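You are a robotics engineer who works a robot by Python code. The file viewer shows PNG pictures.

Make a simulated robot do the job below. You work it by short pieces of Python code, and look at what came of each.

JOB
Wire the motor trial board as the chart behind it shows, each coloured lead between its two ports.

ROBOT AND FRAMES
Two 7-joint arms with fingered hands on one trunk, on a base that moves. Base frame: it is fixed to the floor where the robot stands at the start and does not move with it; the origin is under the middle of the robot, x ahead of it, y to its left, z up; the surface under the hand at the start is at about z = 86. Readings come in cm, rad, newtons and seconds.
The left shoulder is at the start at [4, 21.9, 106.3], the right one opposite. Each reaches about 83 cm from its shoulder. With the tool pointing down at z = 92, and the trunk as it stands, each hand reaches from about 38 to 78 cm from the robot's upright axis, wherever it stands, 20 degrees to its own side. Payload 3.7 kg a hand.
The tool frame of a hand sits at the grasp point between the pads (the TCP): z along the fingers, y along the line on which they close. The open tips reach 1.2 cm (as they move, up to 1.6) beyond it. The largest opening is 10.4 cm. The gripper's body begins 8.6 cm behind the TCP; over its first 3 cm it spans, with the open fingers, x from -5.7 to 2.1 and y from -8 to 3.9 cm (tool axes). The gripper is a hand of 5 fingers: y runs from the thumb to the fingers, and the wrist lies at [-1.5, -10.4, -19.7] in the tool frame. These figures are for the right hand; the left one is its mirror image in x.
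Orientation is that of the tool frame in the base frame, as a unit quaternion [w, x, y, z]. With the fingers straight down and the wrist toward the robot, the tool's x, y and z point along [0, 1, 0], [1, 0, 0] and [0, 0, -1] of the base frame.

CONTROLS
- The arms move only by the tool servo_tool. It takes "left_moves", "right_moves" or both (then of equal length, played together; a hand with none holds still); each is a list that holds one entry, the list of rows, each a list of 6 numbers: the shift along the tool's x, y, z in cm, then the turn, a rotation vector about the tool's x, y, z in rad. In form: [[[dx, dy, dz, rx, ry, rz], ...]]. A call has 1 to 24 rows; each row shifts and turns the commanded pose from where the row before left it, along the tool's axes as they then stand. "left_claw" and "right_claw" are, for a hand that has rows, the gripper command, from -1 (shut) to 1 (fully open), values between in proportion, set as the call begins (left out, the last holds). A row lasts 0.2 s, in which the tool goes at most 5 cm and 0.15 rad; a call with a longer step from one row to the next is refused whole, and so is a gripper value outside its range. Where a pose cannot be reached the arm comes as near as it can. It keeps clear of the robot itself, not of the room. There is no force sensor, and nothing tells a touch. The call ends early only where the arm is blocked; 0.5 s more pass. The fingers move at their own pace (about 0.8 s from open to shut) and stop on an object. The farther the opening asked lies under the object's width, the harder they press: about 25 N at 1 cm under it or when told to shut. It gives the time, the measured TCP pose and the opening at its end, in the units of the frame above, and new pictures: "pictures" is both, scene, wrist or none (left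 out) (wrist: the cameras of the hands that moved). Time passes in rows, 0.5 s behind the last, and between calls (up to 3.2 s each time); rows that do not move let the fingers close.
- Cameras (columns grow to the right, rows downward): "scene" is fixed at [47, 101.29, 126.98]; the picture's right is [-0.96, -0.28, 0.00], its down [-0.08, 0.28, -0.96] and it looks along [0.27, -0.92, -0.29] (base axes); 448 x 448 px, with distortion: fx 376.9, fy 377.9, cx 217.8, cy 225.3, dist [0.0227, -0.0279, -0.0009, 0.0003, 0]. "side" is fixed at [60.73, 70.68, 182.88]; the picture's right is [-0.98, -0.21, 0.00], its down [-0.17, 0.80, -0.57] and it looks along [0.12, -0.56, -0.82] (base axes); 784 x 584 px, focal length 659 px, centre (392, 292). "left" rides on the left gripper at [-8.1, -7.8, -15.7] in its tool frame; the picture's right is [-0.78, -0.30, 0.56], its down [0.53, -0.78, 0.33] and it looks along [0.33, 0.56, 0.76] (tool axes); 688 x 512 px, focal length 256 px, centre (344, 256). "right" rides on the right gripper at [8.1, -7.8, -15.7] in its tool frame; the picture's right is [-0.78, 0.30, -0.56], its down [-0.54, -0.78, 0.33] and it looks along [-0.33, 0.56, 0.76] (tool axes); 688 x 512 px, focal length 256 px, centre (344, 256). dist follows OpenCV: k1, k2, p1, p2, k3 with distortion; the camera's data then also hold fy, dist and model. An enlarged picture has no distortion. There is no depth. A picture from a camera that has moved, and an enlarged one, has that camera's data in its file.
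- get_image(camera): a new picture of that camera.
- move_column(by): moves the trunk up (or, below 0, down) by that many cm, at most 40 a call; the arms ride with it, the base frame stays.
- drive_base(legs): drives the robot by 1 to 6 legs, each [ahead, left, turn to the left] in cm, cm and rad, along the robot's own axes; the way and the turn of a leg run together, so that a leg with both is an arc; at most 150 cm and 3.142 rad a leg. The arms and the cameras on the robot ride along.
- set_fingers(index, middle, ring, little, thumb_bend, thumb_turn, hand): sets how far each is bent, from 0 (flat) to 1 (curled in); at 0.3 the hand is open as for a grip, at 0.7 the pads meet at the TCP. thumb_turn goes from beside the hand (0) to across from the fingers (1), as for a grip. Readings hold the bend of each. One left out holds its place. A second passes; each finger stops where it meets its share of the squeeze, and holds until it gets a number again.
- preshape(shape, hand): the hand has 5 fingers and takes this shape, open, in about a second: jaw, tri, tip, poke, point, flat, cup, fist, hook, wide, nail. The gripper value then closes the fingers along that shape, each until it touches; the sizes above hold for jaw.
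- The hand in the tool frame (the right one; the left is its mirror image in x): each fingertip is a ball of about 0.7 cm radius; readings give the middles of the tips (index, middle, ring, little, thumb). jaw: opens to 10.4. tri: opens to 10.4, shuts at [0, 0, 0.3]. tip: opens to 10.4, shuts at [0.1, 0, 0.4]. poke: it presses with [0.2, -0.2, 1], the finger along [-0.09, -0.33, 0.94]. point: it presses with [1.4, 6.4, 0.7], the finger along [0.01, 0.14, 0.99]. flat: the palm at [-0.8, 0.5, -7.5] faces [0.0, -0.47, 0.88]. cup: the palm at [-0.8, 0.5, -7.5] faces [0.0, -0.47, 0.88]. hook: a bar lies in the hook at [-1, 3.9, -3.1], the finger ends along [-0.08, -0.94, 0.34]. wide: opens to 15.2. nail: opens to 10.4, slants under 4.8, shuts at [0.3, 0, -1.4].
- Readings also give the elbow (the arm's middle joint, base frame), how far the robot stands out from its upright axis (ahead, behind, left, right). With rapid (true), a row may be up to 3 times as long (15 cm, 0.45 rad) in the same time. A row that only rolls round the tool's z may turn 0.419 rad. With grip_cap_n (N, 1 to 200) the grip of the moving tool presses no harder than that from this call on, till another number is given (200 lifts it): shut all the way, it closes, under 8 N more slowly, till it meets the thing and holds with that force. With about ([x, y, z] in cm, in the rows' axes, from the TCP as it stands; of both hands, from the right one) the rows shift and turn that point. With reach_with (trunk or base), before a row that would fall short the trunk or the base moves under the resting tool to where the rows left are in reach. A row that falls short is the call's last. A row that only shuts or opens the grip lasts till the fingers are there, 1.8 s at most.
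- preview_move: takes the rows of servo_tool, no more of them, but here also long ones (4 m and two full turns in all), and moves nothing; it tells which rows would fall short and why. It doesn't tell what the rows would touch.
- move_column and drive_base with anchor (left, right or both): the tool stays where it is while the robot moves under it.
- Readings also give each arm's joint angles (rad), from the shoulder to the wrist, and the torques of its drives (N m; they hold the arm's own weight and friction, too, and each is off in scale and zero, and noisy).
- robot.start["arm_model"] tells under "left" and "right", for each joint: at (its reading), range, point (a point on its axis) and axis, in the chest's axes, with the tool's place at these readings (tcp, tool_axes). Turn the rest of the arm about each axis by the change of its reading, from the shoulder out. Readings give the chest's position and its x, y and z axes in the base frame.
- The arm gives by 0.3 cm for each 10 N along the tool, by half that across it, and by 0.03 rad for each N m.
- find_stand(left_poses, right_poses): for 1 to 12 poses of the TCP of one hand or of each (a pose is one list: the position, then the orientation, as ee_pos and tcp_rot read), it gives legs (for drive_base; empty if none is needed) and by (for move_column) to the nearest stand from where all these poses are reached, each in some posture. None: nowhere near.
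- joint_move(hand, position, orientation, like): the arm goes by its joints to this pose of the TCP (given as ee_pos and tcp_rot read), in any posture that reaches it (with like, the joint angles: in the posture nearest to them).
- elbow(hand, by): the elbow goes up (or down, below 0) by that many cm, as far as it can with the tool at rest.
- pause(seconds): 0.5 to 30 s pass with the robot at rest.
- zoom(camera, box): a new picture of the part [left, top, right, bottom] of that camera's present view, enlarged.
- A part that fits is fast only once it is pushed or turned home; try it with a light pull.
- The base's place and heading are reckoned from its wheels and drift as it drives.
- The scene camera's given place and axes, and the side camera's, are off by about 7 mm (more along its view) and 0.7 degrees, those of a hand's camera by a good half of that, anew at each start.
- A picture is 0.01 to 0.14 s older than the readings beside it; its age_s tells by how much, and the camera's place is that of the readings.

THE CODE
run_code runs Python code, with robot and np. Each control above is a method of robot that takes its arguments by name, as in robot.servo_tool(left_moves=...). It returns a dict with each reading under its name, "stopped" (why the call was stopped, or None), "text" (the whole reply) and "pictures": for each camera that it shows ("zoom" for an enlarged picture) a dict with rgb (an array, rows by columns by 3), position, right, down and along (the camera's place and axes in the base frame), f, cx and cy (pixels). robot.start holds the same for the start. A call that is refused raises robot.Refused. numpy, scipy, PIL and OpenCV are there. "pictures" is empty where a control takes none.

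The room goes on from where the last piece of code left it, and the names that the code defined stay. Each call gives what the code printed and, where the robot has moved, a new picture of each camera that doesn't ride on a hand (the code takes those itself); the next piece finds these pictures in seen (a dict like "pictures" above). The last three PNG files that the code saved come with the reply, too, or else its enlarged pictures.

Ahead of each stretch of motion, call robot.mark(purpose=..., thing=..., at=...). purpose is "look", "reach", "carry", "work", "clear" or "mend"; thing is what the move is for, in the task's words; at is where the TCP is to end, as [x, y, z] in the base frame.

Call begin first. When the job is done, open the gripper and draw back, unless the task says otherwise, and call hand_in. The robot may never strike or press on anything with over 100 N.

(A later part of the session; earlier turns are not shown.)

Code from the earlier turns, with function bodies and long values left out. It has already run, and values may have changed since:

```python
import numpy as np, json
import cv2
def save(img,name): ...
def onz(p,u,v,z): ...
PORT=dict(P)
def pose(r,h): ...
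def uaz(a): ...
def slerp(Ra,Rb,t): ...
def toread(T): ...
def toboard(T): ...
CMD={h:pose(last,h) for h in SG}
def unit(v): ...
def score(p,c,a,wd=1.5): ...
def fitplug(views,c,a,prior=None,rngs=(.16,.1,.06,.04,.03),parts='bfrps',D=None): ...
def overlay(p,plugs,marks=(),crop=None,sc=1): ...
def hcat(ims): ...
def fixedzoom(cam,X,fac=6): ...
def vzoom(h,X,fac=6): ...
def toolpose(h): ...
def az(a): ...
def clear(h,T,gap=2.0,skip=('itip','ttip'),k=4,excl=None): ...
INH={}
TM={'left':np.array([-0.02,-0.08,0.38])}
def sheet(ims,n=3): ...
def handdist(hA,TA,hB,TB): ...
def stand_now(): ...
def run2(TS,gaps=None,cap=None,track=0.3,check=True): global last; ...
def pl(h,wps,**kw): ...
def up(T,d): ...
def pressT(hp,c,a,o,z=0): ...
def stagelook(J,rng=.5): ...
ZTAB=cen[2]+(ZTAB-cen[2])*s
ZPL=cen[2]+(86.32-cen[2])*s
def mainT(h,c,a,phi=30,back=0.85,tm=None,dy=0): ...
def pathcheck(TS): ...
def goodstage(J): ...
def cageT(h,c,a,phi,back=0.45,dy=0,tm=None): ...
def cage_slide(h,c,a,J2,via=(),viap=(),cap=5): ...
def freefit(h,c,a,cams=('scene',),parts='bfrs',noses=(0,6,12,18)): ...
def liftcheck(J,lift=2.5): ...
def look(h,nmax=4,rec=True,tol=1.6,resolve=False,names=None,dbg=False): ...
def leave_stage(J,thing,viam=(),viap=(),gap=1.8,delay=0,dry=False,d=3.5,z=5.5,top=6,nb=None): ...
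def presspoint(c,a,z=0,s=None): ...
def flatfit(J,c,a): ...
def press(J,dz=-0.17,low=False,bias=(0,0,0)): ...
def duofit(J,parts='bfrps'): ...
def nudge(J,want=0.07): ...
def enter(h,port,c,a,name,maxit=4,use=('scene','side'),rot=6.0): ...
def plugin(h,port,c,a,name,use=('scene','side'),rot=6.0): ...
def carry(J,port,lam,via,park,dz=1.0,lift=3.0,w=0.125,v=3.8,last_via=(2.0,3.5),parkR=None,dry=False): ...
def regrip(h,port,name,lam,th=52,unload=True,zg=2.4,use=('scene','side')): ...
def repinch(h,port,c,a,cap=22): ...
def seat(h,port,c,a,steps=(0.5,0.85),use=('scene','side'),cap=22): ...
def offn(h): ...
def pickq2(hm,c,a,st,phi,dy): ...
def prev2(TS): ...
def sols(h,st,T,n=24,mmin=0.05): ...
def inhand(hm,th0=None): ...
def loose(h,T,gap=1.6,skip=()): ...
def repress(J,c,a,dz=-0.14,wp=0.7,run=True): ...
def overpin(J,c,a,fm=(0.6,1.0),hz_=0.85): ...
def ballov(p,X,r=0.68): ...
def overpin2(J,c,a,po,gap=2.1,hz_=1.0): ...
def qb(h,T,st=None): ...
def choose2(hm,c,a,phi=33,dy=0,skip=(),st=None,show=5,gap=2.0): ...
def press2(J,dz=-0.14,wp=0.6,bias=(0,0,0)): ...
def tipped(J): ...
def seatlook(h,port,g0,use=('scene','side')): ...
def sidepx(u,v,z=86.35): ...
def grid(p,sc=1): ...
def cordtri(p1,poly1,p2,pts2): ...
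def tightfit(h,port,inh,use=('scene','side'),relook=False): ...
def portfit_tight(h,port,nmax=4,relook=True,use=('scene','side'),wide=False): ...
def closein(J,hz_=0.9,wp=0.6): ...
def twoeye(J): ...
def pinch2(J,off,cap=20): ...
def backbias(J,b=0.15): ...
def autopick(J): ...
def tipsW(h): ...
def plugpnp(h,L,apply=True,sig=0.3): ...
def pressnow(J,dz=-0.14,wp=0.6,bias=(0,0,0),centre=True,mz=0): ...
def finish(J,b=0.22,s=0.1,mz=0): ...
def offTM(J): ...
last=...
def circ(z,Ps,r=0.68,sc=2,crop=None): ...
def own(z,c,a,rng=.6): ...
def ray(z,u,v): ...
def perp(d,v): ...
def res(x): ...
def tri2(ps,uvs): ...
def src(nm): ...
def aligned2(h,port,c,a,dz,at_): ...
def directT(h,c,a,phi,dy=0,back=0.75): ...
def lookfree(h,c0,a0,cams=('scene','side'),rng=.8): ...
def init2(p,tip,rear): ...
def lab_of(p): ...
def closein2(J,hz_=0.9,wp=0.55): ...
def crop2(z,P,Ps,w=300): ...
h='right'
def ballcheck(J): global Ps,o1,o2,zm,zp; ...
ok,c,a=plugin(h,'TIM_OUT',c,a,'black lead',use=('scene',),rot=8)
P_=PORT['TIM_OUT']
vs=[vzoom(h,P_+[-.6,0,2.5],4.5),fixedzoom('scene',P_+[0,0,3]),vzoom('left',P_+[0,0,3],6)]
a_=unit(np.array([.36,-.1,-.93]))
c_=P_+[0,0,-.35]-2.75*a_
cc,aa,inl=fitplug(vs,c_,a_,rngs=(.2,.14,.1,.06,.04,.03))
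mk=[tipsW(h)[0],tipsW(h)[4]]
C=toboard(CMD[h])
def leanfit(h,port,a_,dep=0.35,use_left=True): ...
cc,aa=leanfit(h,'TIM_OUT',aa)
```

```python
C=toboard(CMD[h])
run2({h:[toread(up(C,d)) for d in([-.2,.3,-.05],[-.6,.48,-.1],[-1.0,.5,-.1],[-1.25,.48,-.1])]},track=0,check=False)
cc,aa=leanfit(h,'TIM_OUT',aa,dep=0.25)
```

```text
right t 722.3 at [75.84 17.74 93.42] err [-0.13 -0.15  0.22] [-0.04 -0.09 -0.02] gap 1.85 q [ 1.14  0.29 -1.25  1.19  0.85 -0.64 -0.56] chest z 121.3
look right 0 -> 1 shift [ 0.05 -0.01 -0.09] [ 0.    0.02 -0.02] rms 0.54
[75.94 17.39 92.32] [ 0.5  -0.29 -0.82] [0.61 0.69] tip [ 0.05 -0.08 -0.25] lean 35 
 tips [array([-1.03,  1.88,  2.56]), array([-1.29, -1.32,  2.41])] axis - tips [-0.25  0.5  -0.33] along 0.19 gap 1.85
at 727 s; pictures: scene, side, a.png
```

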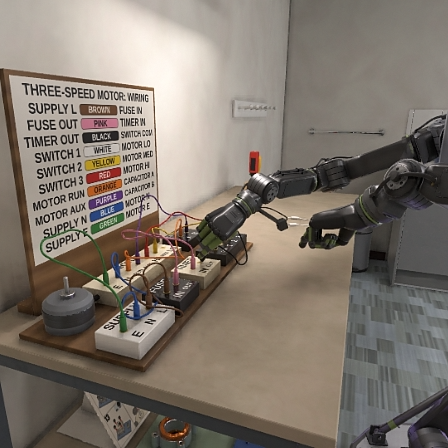

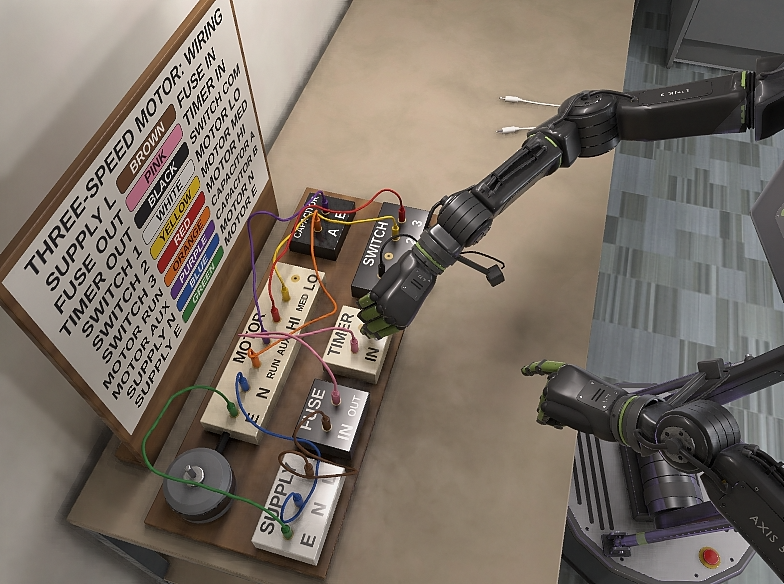

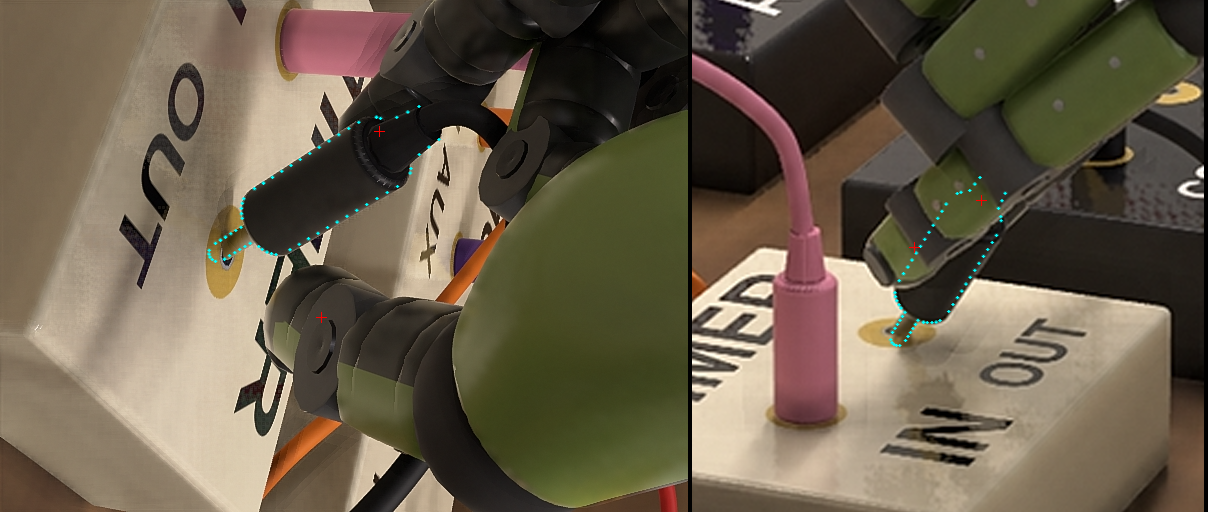

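```python
C=toboard(CMD[h])
run2({h:[toread(up(C,d)) for d in([-.15,.15,-.3],[-.45,.2,-.5],[-.65,.15,-.55])]},track=0,check=False)
def leanfit2(h,port,c0,a0):
    P_=PORT[port];look(h,3,rec=False,tol=1.2);vs=[vzoom(h,c0,5),fixedzoom('scene',P_+[0,0,3])];best=[];t0=c0+2.75*a0
    for tx in np.arange(-.25,.26,.04):
        for ty in np.arange(-.25,.26,.04):
            a=unit(a0+[tx,ty,0])
            for d in(-.15,0,.15): c=t0+(d-2.75)*a;best.append((sum(score(p,c,a,2.5) for p in vs),c,a))
    best.sort(key=lambda t:-t[0]);R_=[fitplug(vs,c,a,rngs=(.1,.06,.04,.03)) for _,c,a in best[:9:3]];cc,aa,inl=max(R_,key=lambda r:r[2].sum())
    mk=[tipsW(h)[0],tipsW(h)[4]];g=(mk[0]+mk[1])/2;e=cc-g;T=toolpose(h);eo=e-(e@aa)*aa;nn=unit(np.cross(T[1][:,1],aa))
    print(cc,aa,inl,'tip',cc+2.75*aa-P_,'lean %.0f'%np.degrees(np.arccos(-aa[2])),'\n tips',[m-P_ for m in mk],'axis - tips',eo,'normal',nn,'%.2f'%(eo@nn),'along %.2f'%(e@aa),'gap',last[h+'_finger_gap'])
    INH[h]=(T[1].T@(cc-T[0]),T[1].T@aa)
    save(hcat([overlay(vs[0],[(cc,aa)],mk),overlay(vs[1],[(cc,aa)],mk,crop=(cc,256),sc=2.2)]),'a.png');return cc,aa
cc,aa=leanfit2(h,'TIM_OUT',cc,aa)
```

```text
right t 731.3 at [75.27 17.92 92.83] err [-0.05 -0.12  0.18] [-0.04 -0.09 -0.02] gap 1.87 q [ 1.13  0.29 -1.25  1.21  0.82 -0.64 -0.53] chest z 121.3
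look right 0 -> 0 shift [0.06 0.11 0.01] [0. 0. 0.] rms 0.00
[75.79 17.45 92.44] [ 0.52 -0.33 -0.79] [0.33 0.52] tip [-0.05 -0.13 -0.05] lean 38 
 tips [array([-1.55,  2.13,  2.19]), array([-1.81, -1.07,  2.04])] axis - tips [0.21 0.27 0.02] normal [-0.81  0.1  -0.57] -0.15 along 0.03 gap 1.87
at 734 s; pictures: scene, side, a.png
```

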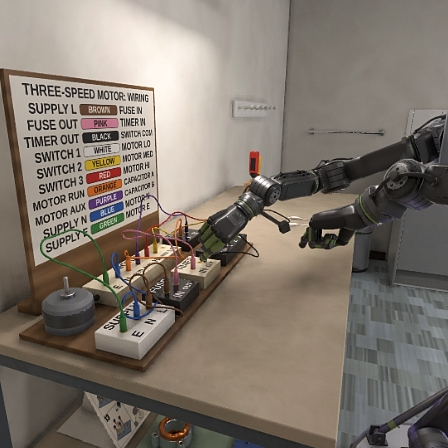

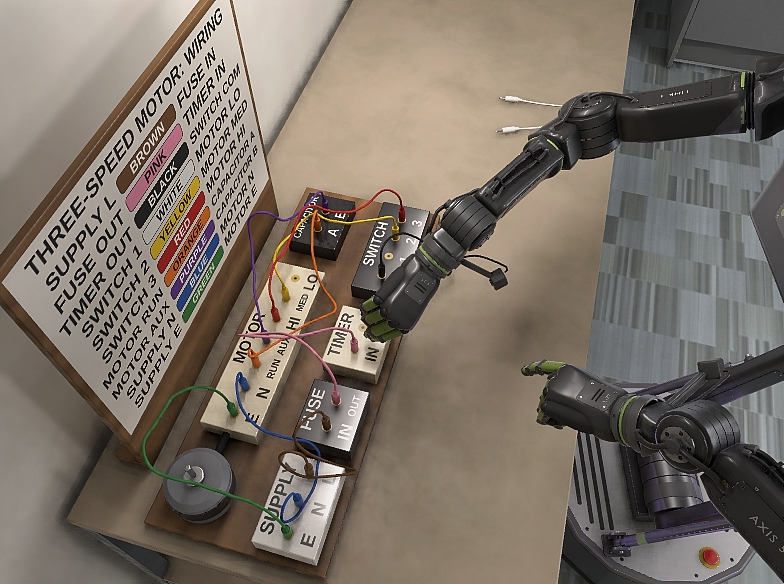

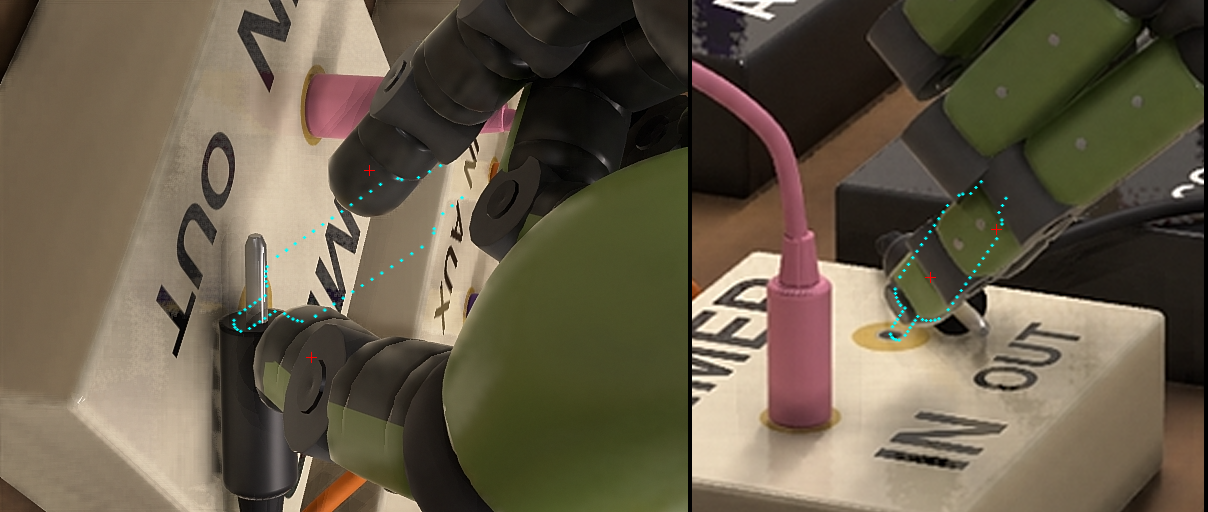

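```python
look(h,4,rec=False,tol=1.2);look('left',4,rec=False);X=np.array([75.8,14.6,90.9])
vs=[vzoom(h,X,4),fixedzoom('scene',X),vzoom('left',X,6),fixedzoom('side',X)]
save(hcat([overlay(p,[],[X]) for p in vs[:2]]),'a.png');save(hcat([overlay(p,[],[X]) for p in vs[2:]]),'b.png');save(vzoom('left',X+[-3,-4,2],3)['rgb'],'c.png')
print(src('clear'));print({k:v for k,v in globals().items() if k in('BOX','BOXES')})
```

```text
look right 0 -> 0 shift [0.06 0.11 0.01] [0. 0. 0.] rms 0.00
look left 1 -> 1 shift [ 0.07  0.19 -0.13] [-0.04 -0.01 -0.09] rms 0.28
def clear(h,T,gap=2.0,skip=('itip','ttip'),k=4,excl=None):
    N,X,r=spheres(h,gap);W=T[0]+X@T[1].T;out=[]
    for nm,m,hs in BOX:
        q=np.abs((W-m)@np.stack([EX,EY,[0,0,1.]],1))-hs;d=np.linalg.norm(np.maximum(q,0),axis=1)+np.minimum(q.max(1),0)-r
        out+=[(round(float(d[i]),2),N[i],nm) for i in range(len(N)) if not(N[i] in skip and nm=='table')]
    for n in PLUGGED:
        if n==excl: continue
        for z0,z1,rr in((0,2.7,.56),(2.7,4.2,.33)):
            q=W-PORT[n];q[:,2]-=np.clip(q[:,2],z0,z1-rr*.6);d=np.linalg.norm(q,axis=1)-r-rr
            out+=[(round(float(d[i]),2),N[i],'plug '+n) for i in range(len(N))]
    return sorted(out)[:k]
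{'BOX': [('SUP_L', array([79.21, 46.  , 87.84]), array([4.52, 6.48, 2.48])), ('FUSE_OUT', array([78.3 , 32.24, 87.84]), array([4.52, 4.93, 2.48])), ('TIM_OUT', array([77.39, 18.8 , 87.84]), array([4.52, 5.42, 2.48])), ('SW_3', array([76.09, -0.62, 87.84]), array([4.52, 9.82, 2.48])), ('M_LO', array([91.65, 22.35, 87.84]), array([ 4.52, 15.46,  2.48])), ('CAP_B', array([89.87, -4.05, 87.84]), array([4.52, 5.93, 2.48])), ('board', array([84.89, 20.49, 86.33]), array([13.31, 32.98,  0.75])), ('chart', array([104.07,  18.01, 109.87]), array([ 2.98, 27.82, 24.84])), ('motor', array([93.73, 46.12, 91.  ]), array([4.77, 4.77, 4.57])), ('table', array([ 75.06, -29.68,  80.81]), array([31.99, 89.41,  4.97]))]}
at 734 s; pictures: a.png, b.png, c.png
```

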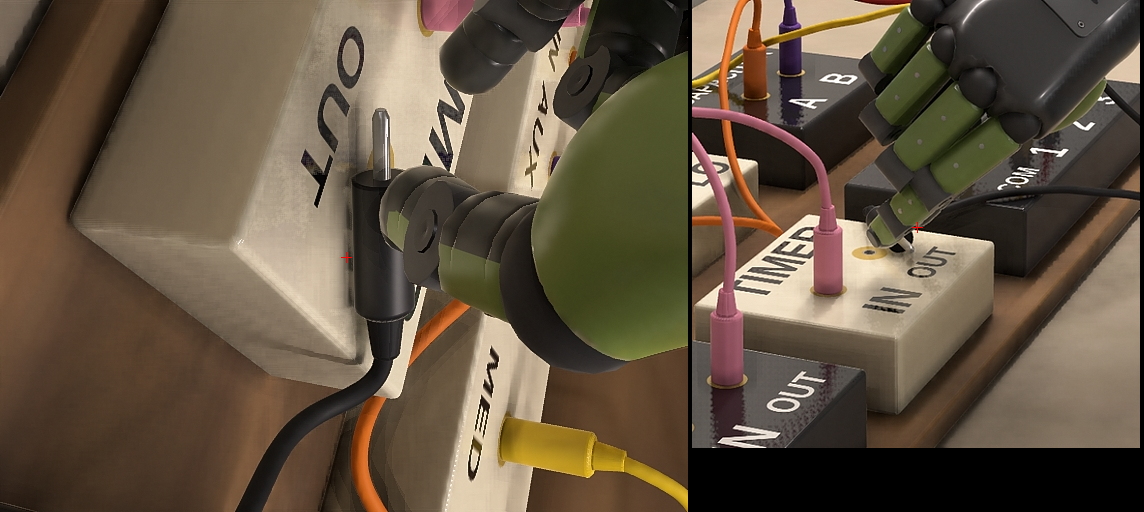

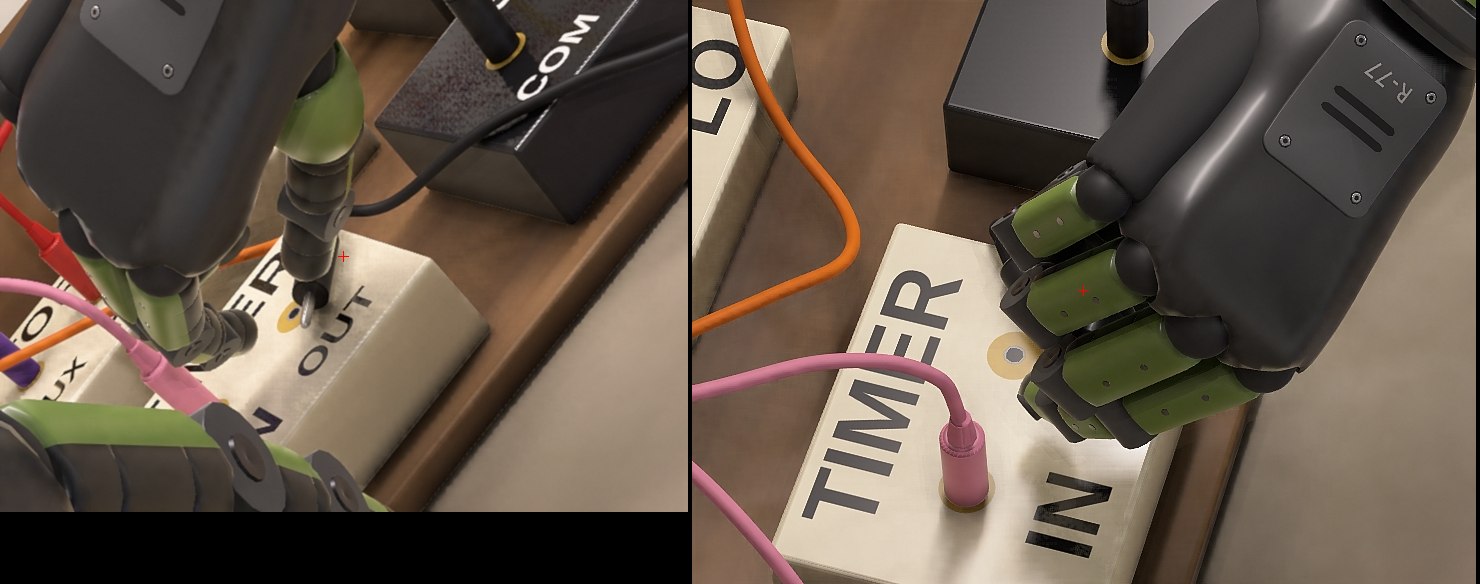

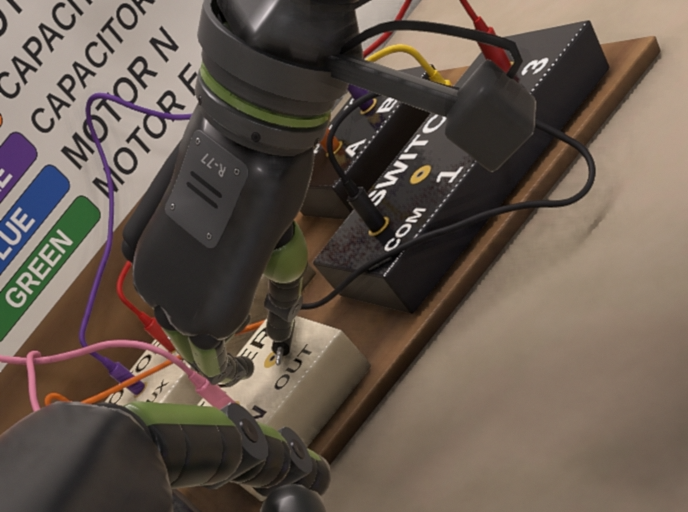

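```python
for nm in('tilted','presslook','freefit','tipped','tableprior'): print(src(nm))
ZT0=ZTAB;ZPL0=ZPL;print(ZT0,ZPL0)
t=onz(vs[0],380,108,90.88);t2,e_=tri2(vs[:3],[(380,109),(911-692,251),(307,327)]);r2,e2=tri2([vs[0],vs[1]],[(384,312),(896-692,236)]);print(t2,e_,r2,e2)
best=None
for hd in(70,78,86,94):
    a_=uaz(hd);c_=np.r_[t2[:2],90.9]-2.75*a_
    r_=fitplug(vs[:3],c_,a_,prior=lambda x,y:[(x[2]-90.88)/0.08,y[2]/0.05],rngs=(.15,.1,.06,.04,.03));print(r_,az(r_[1]))
    if best is None or r_[2].sum()>best[2].sum(): best=r_
save(hcat([overlay(p,[best[:2]],crop=(best[0],240),sc=s) for p,s in zip(vs[:3],(1.3,2.5,2))]),'a.png')
```

```text
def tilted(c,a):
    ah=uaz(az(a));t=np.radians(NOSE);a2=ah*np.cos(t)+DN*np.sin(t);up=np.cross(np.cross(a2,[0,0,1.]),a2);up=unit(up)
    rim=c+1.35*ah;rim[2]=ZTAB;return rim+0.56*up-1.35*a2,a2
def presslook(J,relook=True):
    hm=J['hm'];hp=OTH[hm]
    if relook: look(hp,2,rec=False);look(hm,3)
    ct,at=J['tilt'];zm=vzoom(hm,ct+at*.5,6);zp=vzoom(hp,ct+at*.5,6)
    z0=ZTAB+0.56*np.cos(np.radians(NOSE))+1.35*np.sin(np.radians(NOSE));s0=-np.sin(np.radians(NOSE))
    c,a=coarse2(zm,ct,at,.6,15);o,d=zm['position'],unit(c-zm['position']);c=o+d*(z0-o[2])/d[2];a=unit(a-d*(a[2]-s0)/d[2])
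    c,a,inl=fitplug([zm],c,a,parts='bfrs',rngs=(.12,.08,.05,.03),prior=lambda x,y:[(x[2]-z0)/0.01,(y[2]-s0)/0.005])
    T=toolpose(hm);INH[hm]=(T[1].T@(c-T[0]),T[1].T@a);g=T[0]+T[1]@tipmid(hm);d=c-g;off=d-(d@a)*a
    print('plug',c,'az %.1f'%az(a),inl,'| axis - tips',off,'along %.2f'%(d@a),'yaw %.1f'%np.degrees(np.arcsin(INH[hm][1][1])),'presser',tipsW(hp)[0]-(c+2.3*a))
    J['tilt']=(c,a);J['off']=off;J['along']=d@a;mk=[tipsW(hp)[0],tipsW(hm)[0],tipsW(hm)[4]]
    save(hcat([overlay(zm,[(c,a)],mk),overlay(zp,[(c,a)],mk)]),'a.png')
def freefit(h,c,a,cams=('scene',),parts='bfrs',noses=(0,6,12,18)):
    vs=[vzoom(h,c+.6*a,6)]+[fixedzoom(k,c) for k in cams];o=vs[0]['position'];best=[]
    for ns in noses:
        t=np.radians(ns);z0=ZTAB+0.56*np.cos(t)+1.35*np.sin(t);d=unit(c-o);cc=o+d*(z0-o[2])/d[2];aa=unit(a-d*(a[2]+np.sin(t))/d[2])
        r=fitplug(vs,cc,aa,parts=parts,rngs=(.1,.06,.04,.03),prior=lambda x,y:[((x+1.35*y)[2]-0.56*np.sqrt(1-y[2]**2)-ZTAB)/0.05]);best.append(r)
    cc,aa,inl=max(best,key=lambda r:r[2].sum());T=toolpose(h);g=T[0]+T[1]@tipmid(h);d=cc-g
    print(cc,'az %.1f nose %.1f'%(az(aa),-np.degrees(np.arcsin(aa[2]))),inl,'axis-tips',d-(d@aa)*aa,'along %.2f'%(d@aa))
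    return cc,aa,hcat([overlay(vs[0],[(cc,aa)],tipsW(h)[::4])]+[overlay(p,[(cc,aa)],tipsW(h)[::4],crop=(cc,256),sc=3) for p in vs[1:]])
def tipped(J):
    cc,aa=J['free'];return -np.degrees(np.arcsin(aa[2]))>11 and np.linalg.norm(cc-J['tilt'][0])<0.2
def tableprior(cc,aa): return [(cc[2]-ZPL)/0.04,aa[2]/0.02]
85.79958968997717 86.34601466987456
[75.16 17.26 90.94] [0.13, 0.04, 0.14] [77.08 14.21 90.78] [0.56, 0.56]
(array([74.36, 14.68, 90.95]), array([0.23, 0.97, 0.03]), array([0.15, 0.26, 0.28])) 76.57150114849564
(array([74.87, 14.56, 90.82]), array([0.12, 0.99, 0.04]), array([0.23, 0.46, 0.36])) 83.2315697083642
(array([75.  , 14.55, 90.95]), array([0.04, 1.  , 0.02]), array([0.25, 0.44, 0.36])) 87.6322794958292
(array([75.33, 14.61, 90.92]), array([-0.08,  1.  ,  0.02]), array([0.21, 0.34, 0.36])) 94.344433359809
at 734 s; pictures: a.png
```

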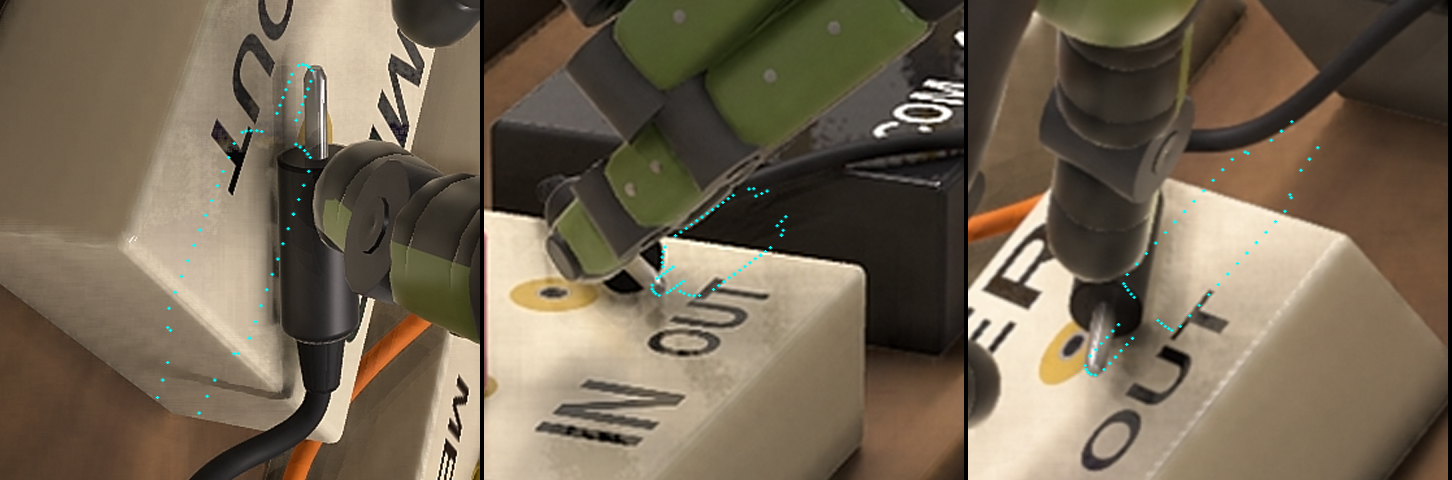

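```python
best=None
for hd in(108,114,120,126,132,138):
    a_=uaz(hd);c_=np.r_[t2[:2],90.9]-2.75*a_
    r_=fitplug(vs[:3],c_,a_,prior=lambda x,y:[(x[2]-90.88)/0.08,y[2]/0.05],rngs=(.2,.15,.1,.06,.04,.03));print(r_,az(r_[1]))
    if best is None or r_[2].sum()>best[2].sum(): best=r_
save(hcat([overlay(p,[best[:2]],crop=(best[0],240),sc=s) for p,s in zip(vs[:3],(1.3,2.5,2))]),'a.png')
cB=np.r_[best[0][:2],90.87];aB=uaz(az(best[1]));ZTAB=PORT['TIM_OUT'][2];ZPL=ZTAB+0.55
def clr2(h,T,gap=2.0,k=3): return [x for x in clear(h,T,gap,k=12) if not(x[1] in('itip','ttip') and x[2]=='TIM_OUT')][:k]
for phi in(15,22,28,33):
    for dy in(0,10):
        Tm=mainT('right',cB,aB,phi,dy=dy);print(phi,dy,round(float(qb('right',Tm)),2),clr2('right',Tm))
Tm=mainT('right',cB,aB,25)
for beta in(-30,-15,0,15,30):
    for rho,tau in((-12,0),(-4,0),(-4,15)):
        Tp=pressT('left',cB,aB,(beta,rho,tau),-0.1);print(beta,rho,tau,round(float(qb('left',Tp)),2),clr2('left',Tp,k=2),np.round(handdist('right',Tm,'left',Tp),1))
```

```text
(array([75.98, 14.61, 90.93]), array([-0.26,  0.97, -0.03]), array([0.26, 0.36, 0.33])) 104.98304763221874
(array([76.34, 14.81, 90.97]), array([-0.43,  0.9 , -0.02]), array([0.11, 0.41, 0.38])) 115.35629819522389
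(array([76.85, 14.98, 90.78]), array([-0.58,  0.82,  0.01]), array([0.23, 0.64, 0.41])) 125.28739937603675
(array([76.83, 15.19, 90.91]), array([-0.63,  0.78,  0.02]), array([0.44, 0.67, 0.56])) 128.89740006694026
(array([76.87, 15.21, 90.93]), array([-0.66,  0.75, -0.01]), array([0.36, 0.62, 0.64])) 131.27578940194917
(array([77.08, 15.27, 91.01]), array([-0.68,  0.73,  0.02]), array([0.84, 0.61, 0.38])) 132.97867950836485
15 0 -1.0 [(1.72, 'iDIP', 'TIM_OUT'), (2.19, 'tIP', 'TIM_OUT'), (3.0, 'mDIP', 'TIM_OUT')]
15 10 -1.0 [(1.72, 'iDIP', 'TIM_OUT'), (2.24, 'tIP', 'TIM_OUT'), (3.0, 'mDIP', 'TIM_OUT')]
22 0 -1.0 [(1.68, 'iDIP', 'TIM_OUT'), (2.15, 'tIP', 'TIM_OUT'), (2.76, 'mDIP', 'TIM_OUT')]
22 10 -1.0 [(1.68, 'iDIP', 'TIM_OUT'), (2.2, 'tIP', 'TIM_OUT'), (2.76, 'mDIP', 'TIM_OUT')]
28 0 -1.0 [(1.63, 'iDIP', 'TIM_OUT'), (2.1, 'tIP', 'TIM_OUT'), (2.52, 'mDIP', 'TIM_OUT')]
28 10 -1.0 [(1.63, 'iDIP', 'TIM_OUT'), (2.15, 'tIP', 'TIM_OUT'), (2.52, 'mDIP', 'TIM_OUT')]
33 0 -1.0 [(1.58, 'iDIP', 'TIM_OUT'), (2.05, 'tIP', 'TIM_OUT'), (2.3, 'mDIP', 'TIM_OUT')]
33 10 -1.0 [(1.58, 'iDIP', 'TIM_OUT'), (2.1, 'tIP', 'TIM_OUT'), (2.3, 'mDIP', 'TIM_OUT')]
-30 -12 0 0.86 [(1.8, 'iDIP', 'TIM_OUT'), (2.03, 'tnail', 'TIM_OUT')] [7.4 1.8]
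-30 -4 0 0.77 [(1.84, 'iDIP', 'TIM_OUT'), (2.44, 'tnail', 'TIM_OUT')] [6.8 1.8]
-30 -4 15 0.55 [(1.75, 'iDIP', 'TIM_OUT'), (1.99, 'mDIP', 'TIM_OUT')] [7.2 1.8]
-15 -12 0 0.85 [(1.8, 'iDIP', 'TIM_OUT'), (2.07, 'tnail', 'TIM_OUT')] [7.4 1.8]
-15 -4 0 0.79 [(1.84, 'iDIP', 'TIM_OUT'), (2.46, 'tnail', 'TIM_OUT')] [6.8 1.8]
-15 -4 15 0.83 [(1.75, 'iDIP', 'TIM_OUT'), (2.42, 'rPIP', 'TIM_OUT')] [7.3 1.8]
0 -12 0 0.77 [(1.8, 'iDIP', 'TIM_OUT'), (2.05, 'tnail', 'TIM_OUT')] [7.2 1.9]
0 -4 0 0.72 [(1.84, 'iDIP', 'TIM_OUT'), (2.45, 'tnail', 'TIM_OUT')] [6.7 1.8]
0 -4 15 0.82 [(1.75, 'iDIP', 'TIM_OUT'), (2.5, 'tnail', 'TIM_OUT')] [7.4 1.9]
15 -12 0 0.63 [(1.8, 'iDIP', 'TIM_OUT'), (2.0, 'tnail', 'TIM_OUT')] [7.  1.9]
15 -4 0 0.61 [(1.84, 'iDIP', 'TIM_OUT'), (2.43, 'tnail', 'TIM_OUT')] [5.7 1.9]
15 -4 15 0.74 [(1.75, 'iDIP', 'TIM_OUT'), (2.49, 'tnail', 'TIM_OUT')] [5.9 1.9]
30 -12 0 0.47 [(1.8, 'iDIP', 'TIM_OUT'), (1.98, 'tnail', 'TIM_OUT')] [5.7 2. ]
30 -4 0 0.47 [(1.84, 'iDIP', 'TIM_OUT'), (2.43, 'tnail', 'TIM_OUT')] [3.6 2. ]
30 -4 15 0.62 [(1.75, 'iDIP', 'TIM_OUT'), (2.47, 'tnail', 'TIM_OUT')] [4.1 2. ]
at 734 s; pictures: a.png
```

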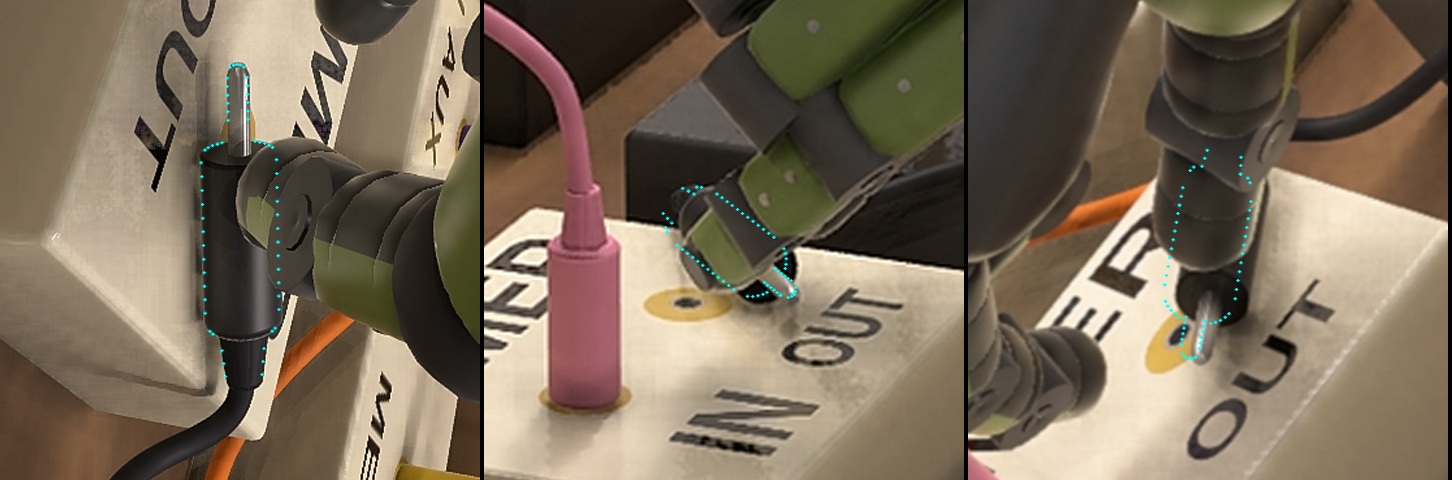

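```python
cB=np.array([76.87,15.2,90.87]);aB=uaz(130)
st0=stand_now()
for st in(st0,(st0[0],st0[1],st0[2],st0[3]-8),(st0[0],st0[1],20,st0[3]),(st0[0],st0[1],25,st0[3])):
    print(np.round(st,1))
    for phi in(18,25,32): print('  ',phi,[(dy,round(float(qb('right',mainT('right',cB,aB,phi,dy=dy),st)),2)) for dy in(0,-6,-12,-18)])
    print('   presser',[(b,round(float(qb('left',pressT('left',cB,aB,(b,-12,0)),st)),2)) for b in(0,10,20,30)])
print(last['right_elbow'],last['left_elbow'],last['right_joint angles'])
```

```text
[ 9.4  4.7 11.6 15. ]
   18 [(0, -0.03), (-6, 0.2), (-12, 0.34), (-18, 0.43)]
   25 [(0, -1.0), (-6, 0.05), (-12, 0.26), (-18, 0.4)]
   32 [(0, -1.0), (-6, -1.0), (-12, 0.16), (-18, 0.35)]
   presser [(0, 0.77), (10, 0.69), (20, 0.59), (30, 0.47)]
[ 9.4  4.7 11.6  7. ]
   18 [(0, 0.18), (-6, 0.33), (-12, 0.44), (-18, 0.53)]
   25 [(0, -0.02), (-6, 0.25), (-12, 0.4), (-18, 0.51)]
   32 [(0, -1.0), (-6, 0.13), (-12, 0.34), (-18, 0.49)]
   presser [(0, 0.8), (10, 0.71), (20, 0.61), (30, 0.5)]
[ 9.4  4.7 20.  15. ]
   18 [(0, 0.46), (-6, 0.56), (-12, 0.64), (-18, 0.7)]
   25 [(0, 0.34), (-6, 0.48), (-12, 0.59), (-18, 0.68)]
   32 [(0, 0.19), (-6, 0.39), (-12, 0.53), (-18, 0.65)]
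   presser [(0, 0.56), (10, 0.48), (20, 0.38), (30, 0.26)]
[ 9.4  4.7 25.  15. ]
   18 [(0, 0.62), (-6, 0.7), (-12, 0.78), (-18, 0.83)]
   25 [(0, 0.53), (-6, 0.64), (-12, 0.73), (-18, 0.81)]
   32 [(0, 0.42), (-6, 0.56), (-12, 0.68), (-18, 0.78)]
   presser [(0, 0.43), (10, 0.36), (20, 0.26), (30, 0.13)]
[46.78, -17.5, 108.61] [13.92, 57.95, 120.27] [1.127, 0.291, -1.246, 1.21, 0.82, -0.644, -0.531]
at 734 s; pictures: none, as the robot has not moved
```

```python
J=dict(hm='right',c=cB,a=aB,phi=22,dy=-10,name='black lead',side=0.0,po=(18,-12,0));hm,hp='right','left'
Tm=mainT(hm,cB,aB,22,dy=-10);Tp=pressT(hp,cB,aB,J['po']);C=toboard(CMD[hm]);print(qb(hm,Tm),qb(hm,up(Tm,5)),qb(hp,Tp),clr2(hm,Tm),clr2(hp,Tp))
A_=pl(hm,[up(C,[0,0,2.2]),(np.array([75.8,15.5,97.]),slerp(C[1],Tm[1],.5)),up(Tm,4.2),up(Tm,1.8)],v=3)
Wp=[up(Tp,-Tp[1][:,1]*[1,1,0]*7+[0,0,7]),up(Tp,-Tp[1][:,1]*[1,1,0]*1.2+[0,0,3.0]),up(Tp,1.6)];delay=6
B_=[CMD[hp]]*delay+pl(hp,Wp,n=max(len(pl(hp,Wp)),len(A_)-delay+1));TS={hm:A_,hp:B_};print(len(A_),len(B_));d,e=pathcheck(TS)
if d[0]>1.5 and d[1]>0.8:
    robot.mark(purpose='mend',thing='black lead, picked up again from the timer box',at=Tm[0].tolist())
    ok=run2(TS,gaps={hm:2.05},cap=20)
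    if ok: stagelook(J);print(goodstage(J))
```

```text
0.24925967828311568 0.3491679439722407 0.6072536866671061 [(1.68, 'iDIP', 'TIM_OUT'), (2.09, 'tIP', 'TIM_OUT'), (2.76, 'mDIP', 'TIM_OUT')] [(1.9, 'iDIP', 'TIM_OUT'), (2.1, 'tnail', 'TIM_OUT'), (2.6, 'tIP', 'TIM_OUT')]
13 16
  hands apart min [5.4 1.9] at [15 15] room {'right': ((1.93, 'itip', 'plug TIM_IN'), 0), 'left': ((2.1, 'itip', 'TIM_OUT'), 15)}
right t 738.0 at [77.3  15.77 93.84] err [-0.09  0.2   0.13] [-0.06 -0.09 -0.08] gap 2.12 q [ 1.2   0.14 -0.91  0.7   1.18 -0.96  0.13] chest z 121.27
left t 738.0 at [69.   17.41 91.69] err [-0.09  0.01 -0.08] [ 0.1   0.05 -0.12] gap 0.0 q [ 1.3   0.22 -1.58  1.41  0.46 -1.31  1.5 ] chest z 121.27
look left 2 -> 2 shift [-0.05  0.09 -0.13] [ 0.04 -0.12 -0.13] rms 0.75
look right 1 -> 2 shift [ 0.05 -0.01  0.09] [-0.02  0.01 -0.22] rms 0.61
right [76.96 15.15 90.87] 129.6 [0.59]
left [76.96 15.08 90.87] 129.9 [0.56]
True
at 738 s; pictures: scene, side, a.png
```

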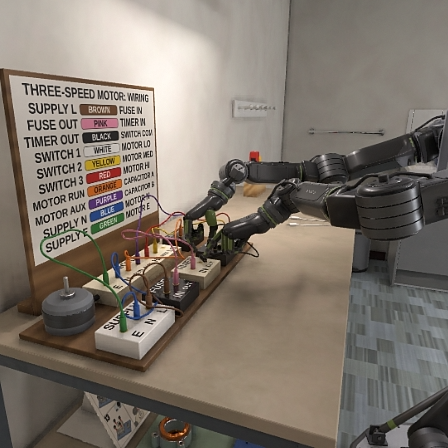

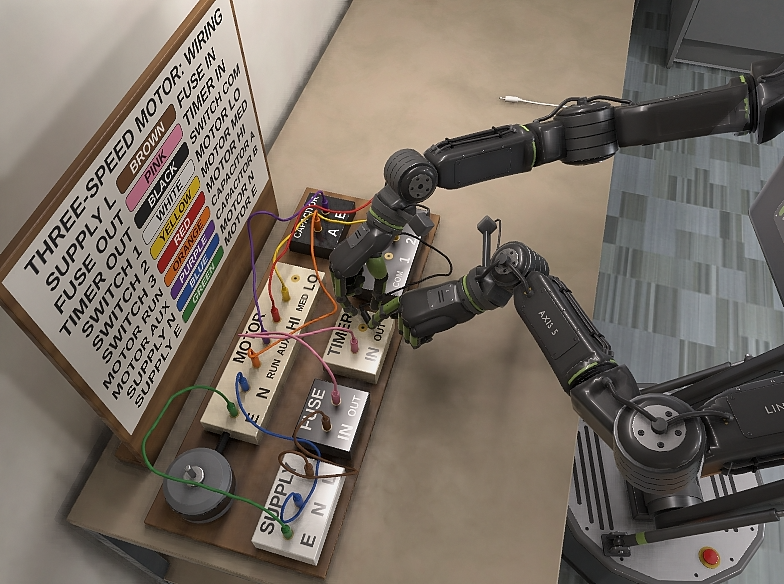

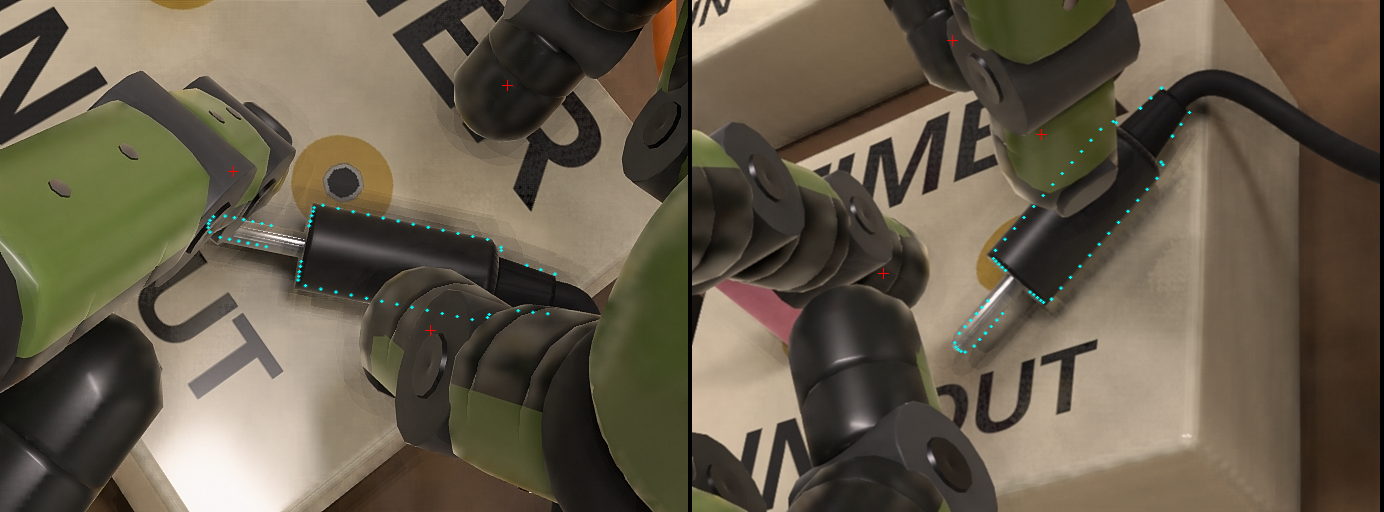

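```python
MZ=0.0
ok=closein(J,wp=0.5);print(ok);im0=cv2.imread('a.png')[...,::-1]
save(ballcheck(J),'b.png')
```

```text
right t 739.1 at [77.37 15.25 91.88] err [-0.02 -0.18  0.06] [-0.13 -0.03  0.02] gap 2.12 q [ 1.18  0.13 -0.9   0.68  1.18 -0.93  0.1 ] chest z 121.27
left t 739.1 at [69.08 17.36 91.3 ] err [-0.02  0.21  0.03] [ 0.07  0.03 -0.08] gap 0.0 q [ 1.29  0.21 -1.59  1.4   0.45 -1.3   1.5 ] chest z 121.27
look left 1 -> 2 shift [ 0.12  0.1  -0.1 ] [-0.   -0.1  -0.19] rms 0.62
look right 0 -> 2 shift [-0.02  0.09  0.11] [ 0.02  0.02 -0.31] rms 0.71
right [76.94 15.15 90.87] 129.3 [0.52]
left [76.99 15.13 90.87] 129.3 [0.49]
press point - tip [array([-0.  ,  0.07, -0.89]), array([ 0.05,  0.05, -0.89])]
True
[array([75.42, 16.93, 92.2 ]), array([78.82, 15.47, 91.48]), array([75.77, 13.69, 91.6 ])]
at 739 s; pictures: scene, side, a.png, b.png
```

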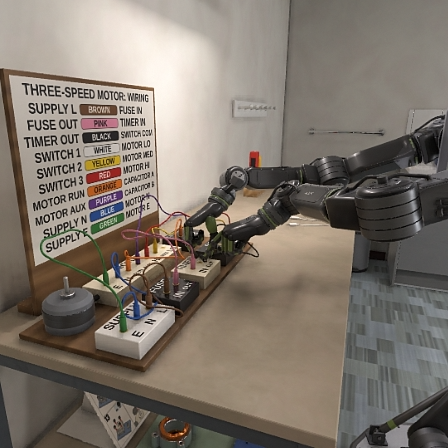

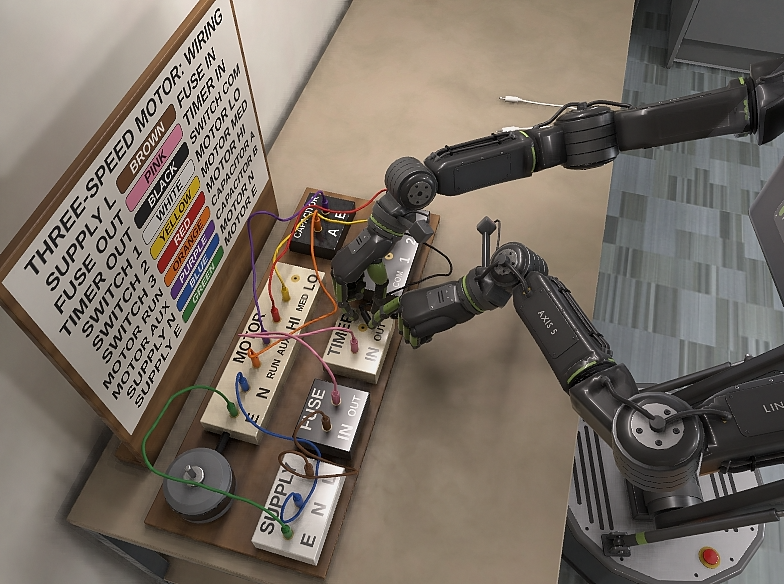

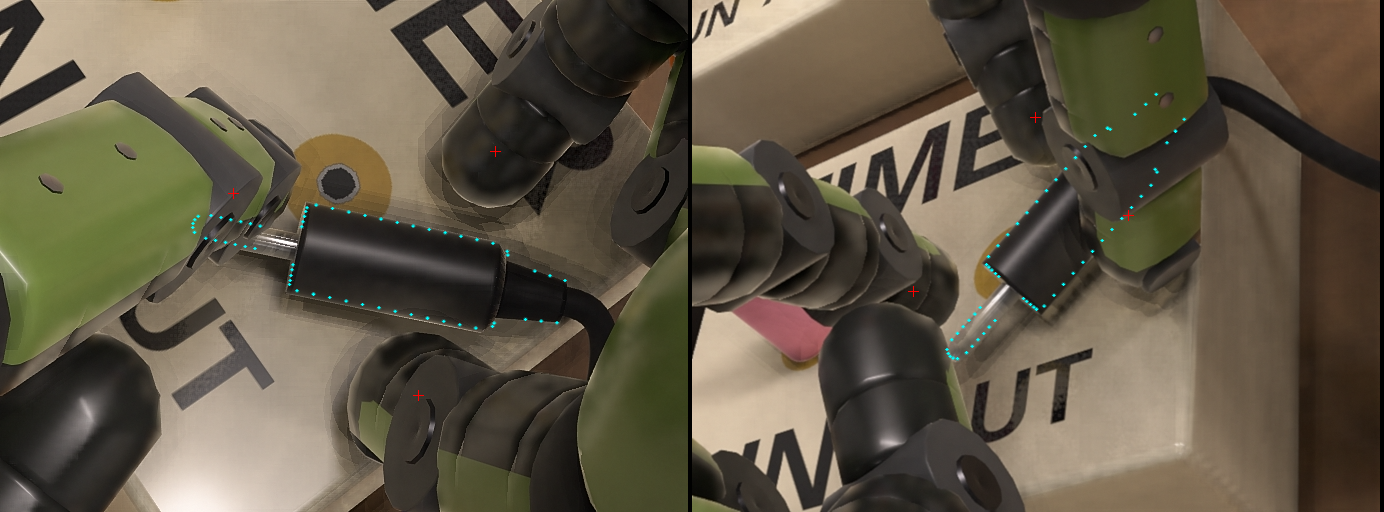

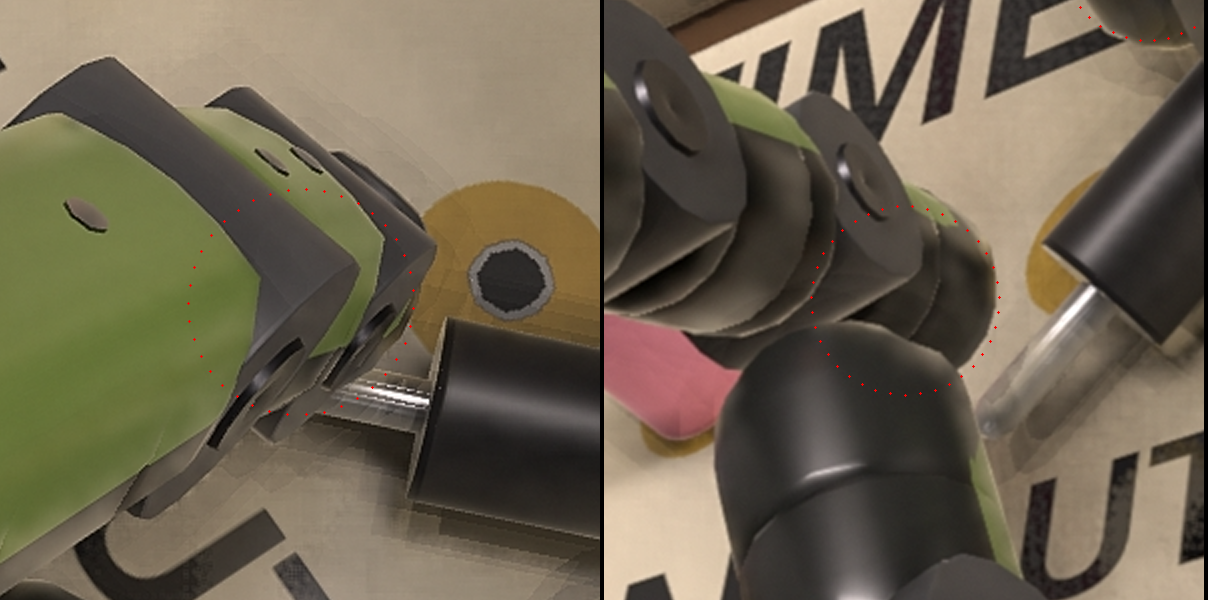

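```python
def press_only(J,b,s,mz=0):
    pressnow(J,wp=0.55,bias=backbias(J,b)+s*unit(J['fit'][J['hm']][1]*[1,1,0]),mz=mz);im1=cv2.imread('a.png')[:512,:,::-1];nose,off=twoeye(J);im2=cv2.imread('a.png')[...,::-1]
    save(sheet([im1,im2],1),'a.png');T=toolpose(J['hm']);e=J['tilt'][0]-(T[0]+T[1]@TM[J['hm']]);a=J['tilt'][1];print('offTM',e-(e@a)*a,last[J['hm']+'_fingertips']);return nose,off
nose,off=press_only(J,0.11,0.05)
```

```text
presser by [-0.09  0.03 -1.03] main by [ 0.01  0.15 -0.08]
left t 740.3 at [69.03 17.13 90.36] err [ 0.02 -0.04  0.12] [-0.02 -0.07  0.16] gap 0.0 q [ 1.27  0.2  -1.59  1.38  0.43 -1.29  1.51] chest z 121.27
right t 740.3 at [77.26 15.59 91.87] err [-0.15  0.01  0.13] [-0.13 -0.03  0.02] gap 2.13 q [ 1.18  0.12 -0.9   0.66  1.18 -0.93  0.09] chest z 121.27
look left 1 -> 2 shift [ 0.13  0.06 -0.11] [ 0.03 -0.13 -0.32] rms 0.87
look right 0 -> 2 shift [ 0.14 -0.07  0.06] [ 0.03 -0.01 -0.26] rms 0.82
plug [76.66 15.08 91.24] az 127.4 [0.77] | axis - tips [-0.22 -0.19 -0.06] along 0.72 yaw -7.4 presser [ 0.12 -0.06  0.7 ]
[76.66 15.09 91.26] az 127.3 nose 17.4 [0.75 0.61] axis-tips [-0.23 -0.19 -0.03] along 0.72
nose 20.7 az 125.7 [array([0.61]), array([0.51])] planes 35 deg apart axis - tips [-0.3  -0.19  0.06] along 0.70
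offTM [-0.19 -0.18 -0.09] [[0.0, 1.72, 0.47], [-0.87, -0.29, -4.65], [-2.5, -0.67, -5.66], [-3.61, -0.72, -6.23], [0.0, -1.81, 0.34]]
at 740 s; pictures: scene, side, a.png
```

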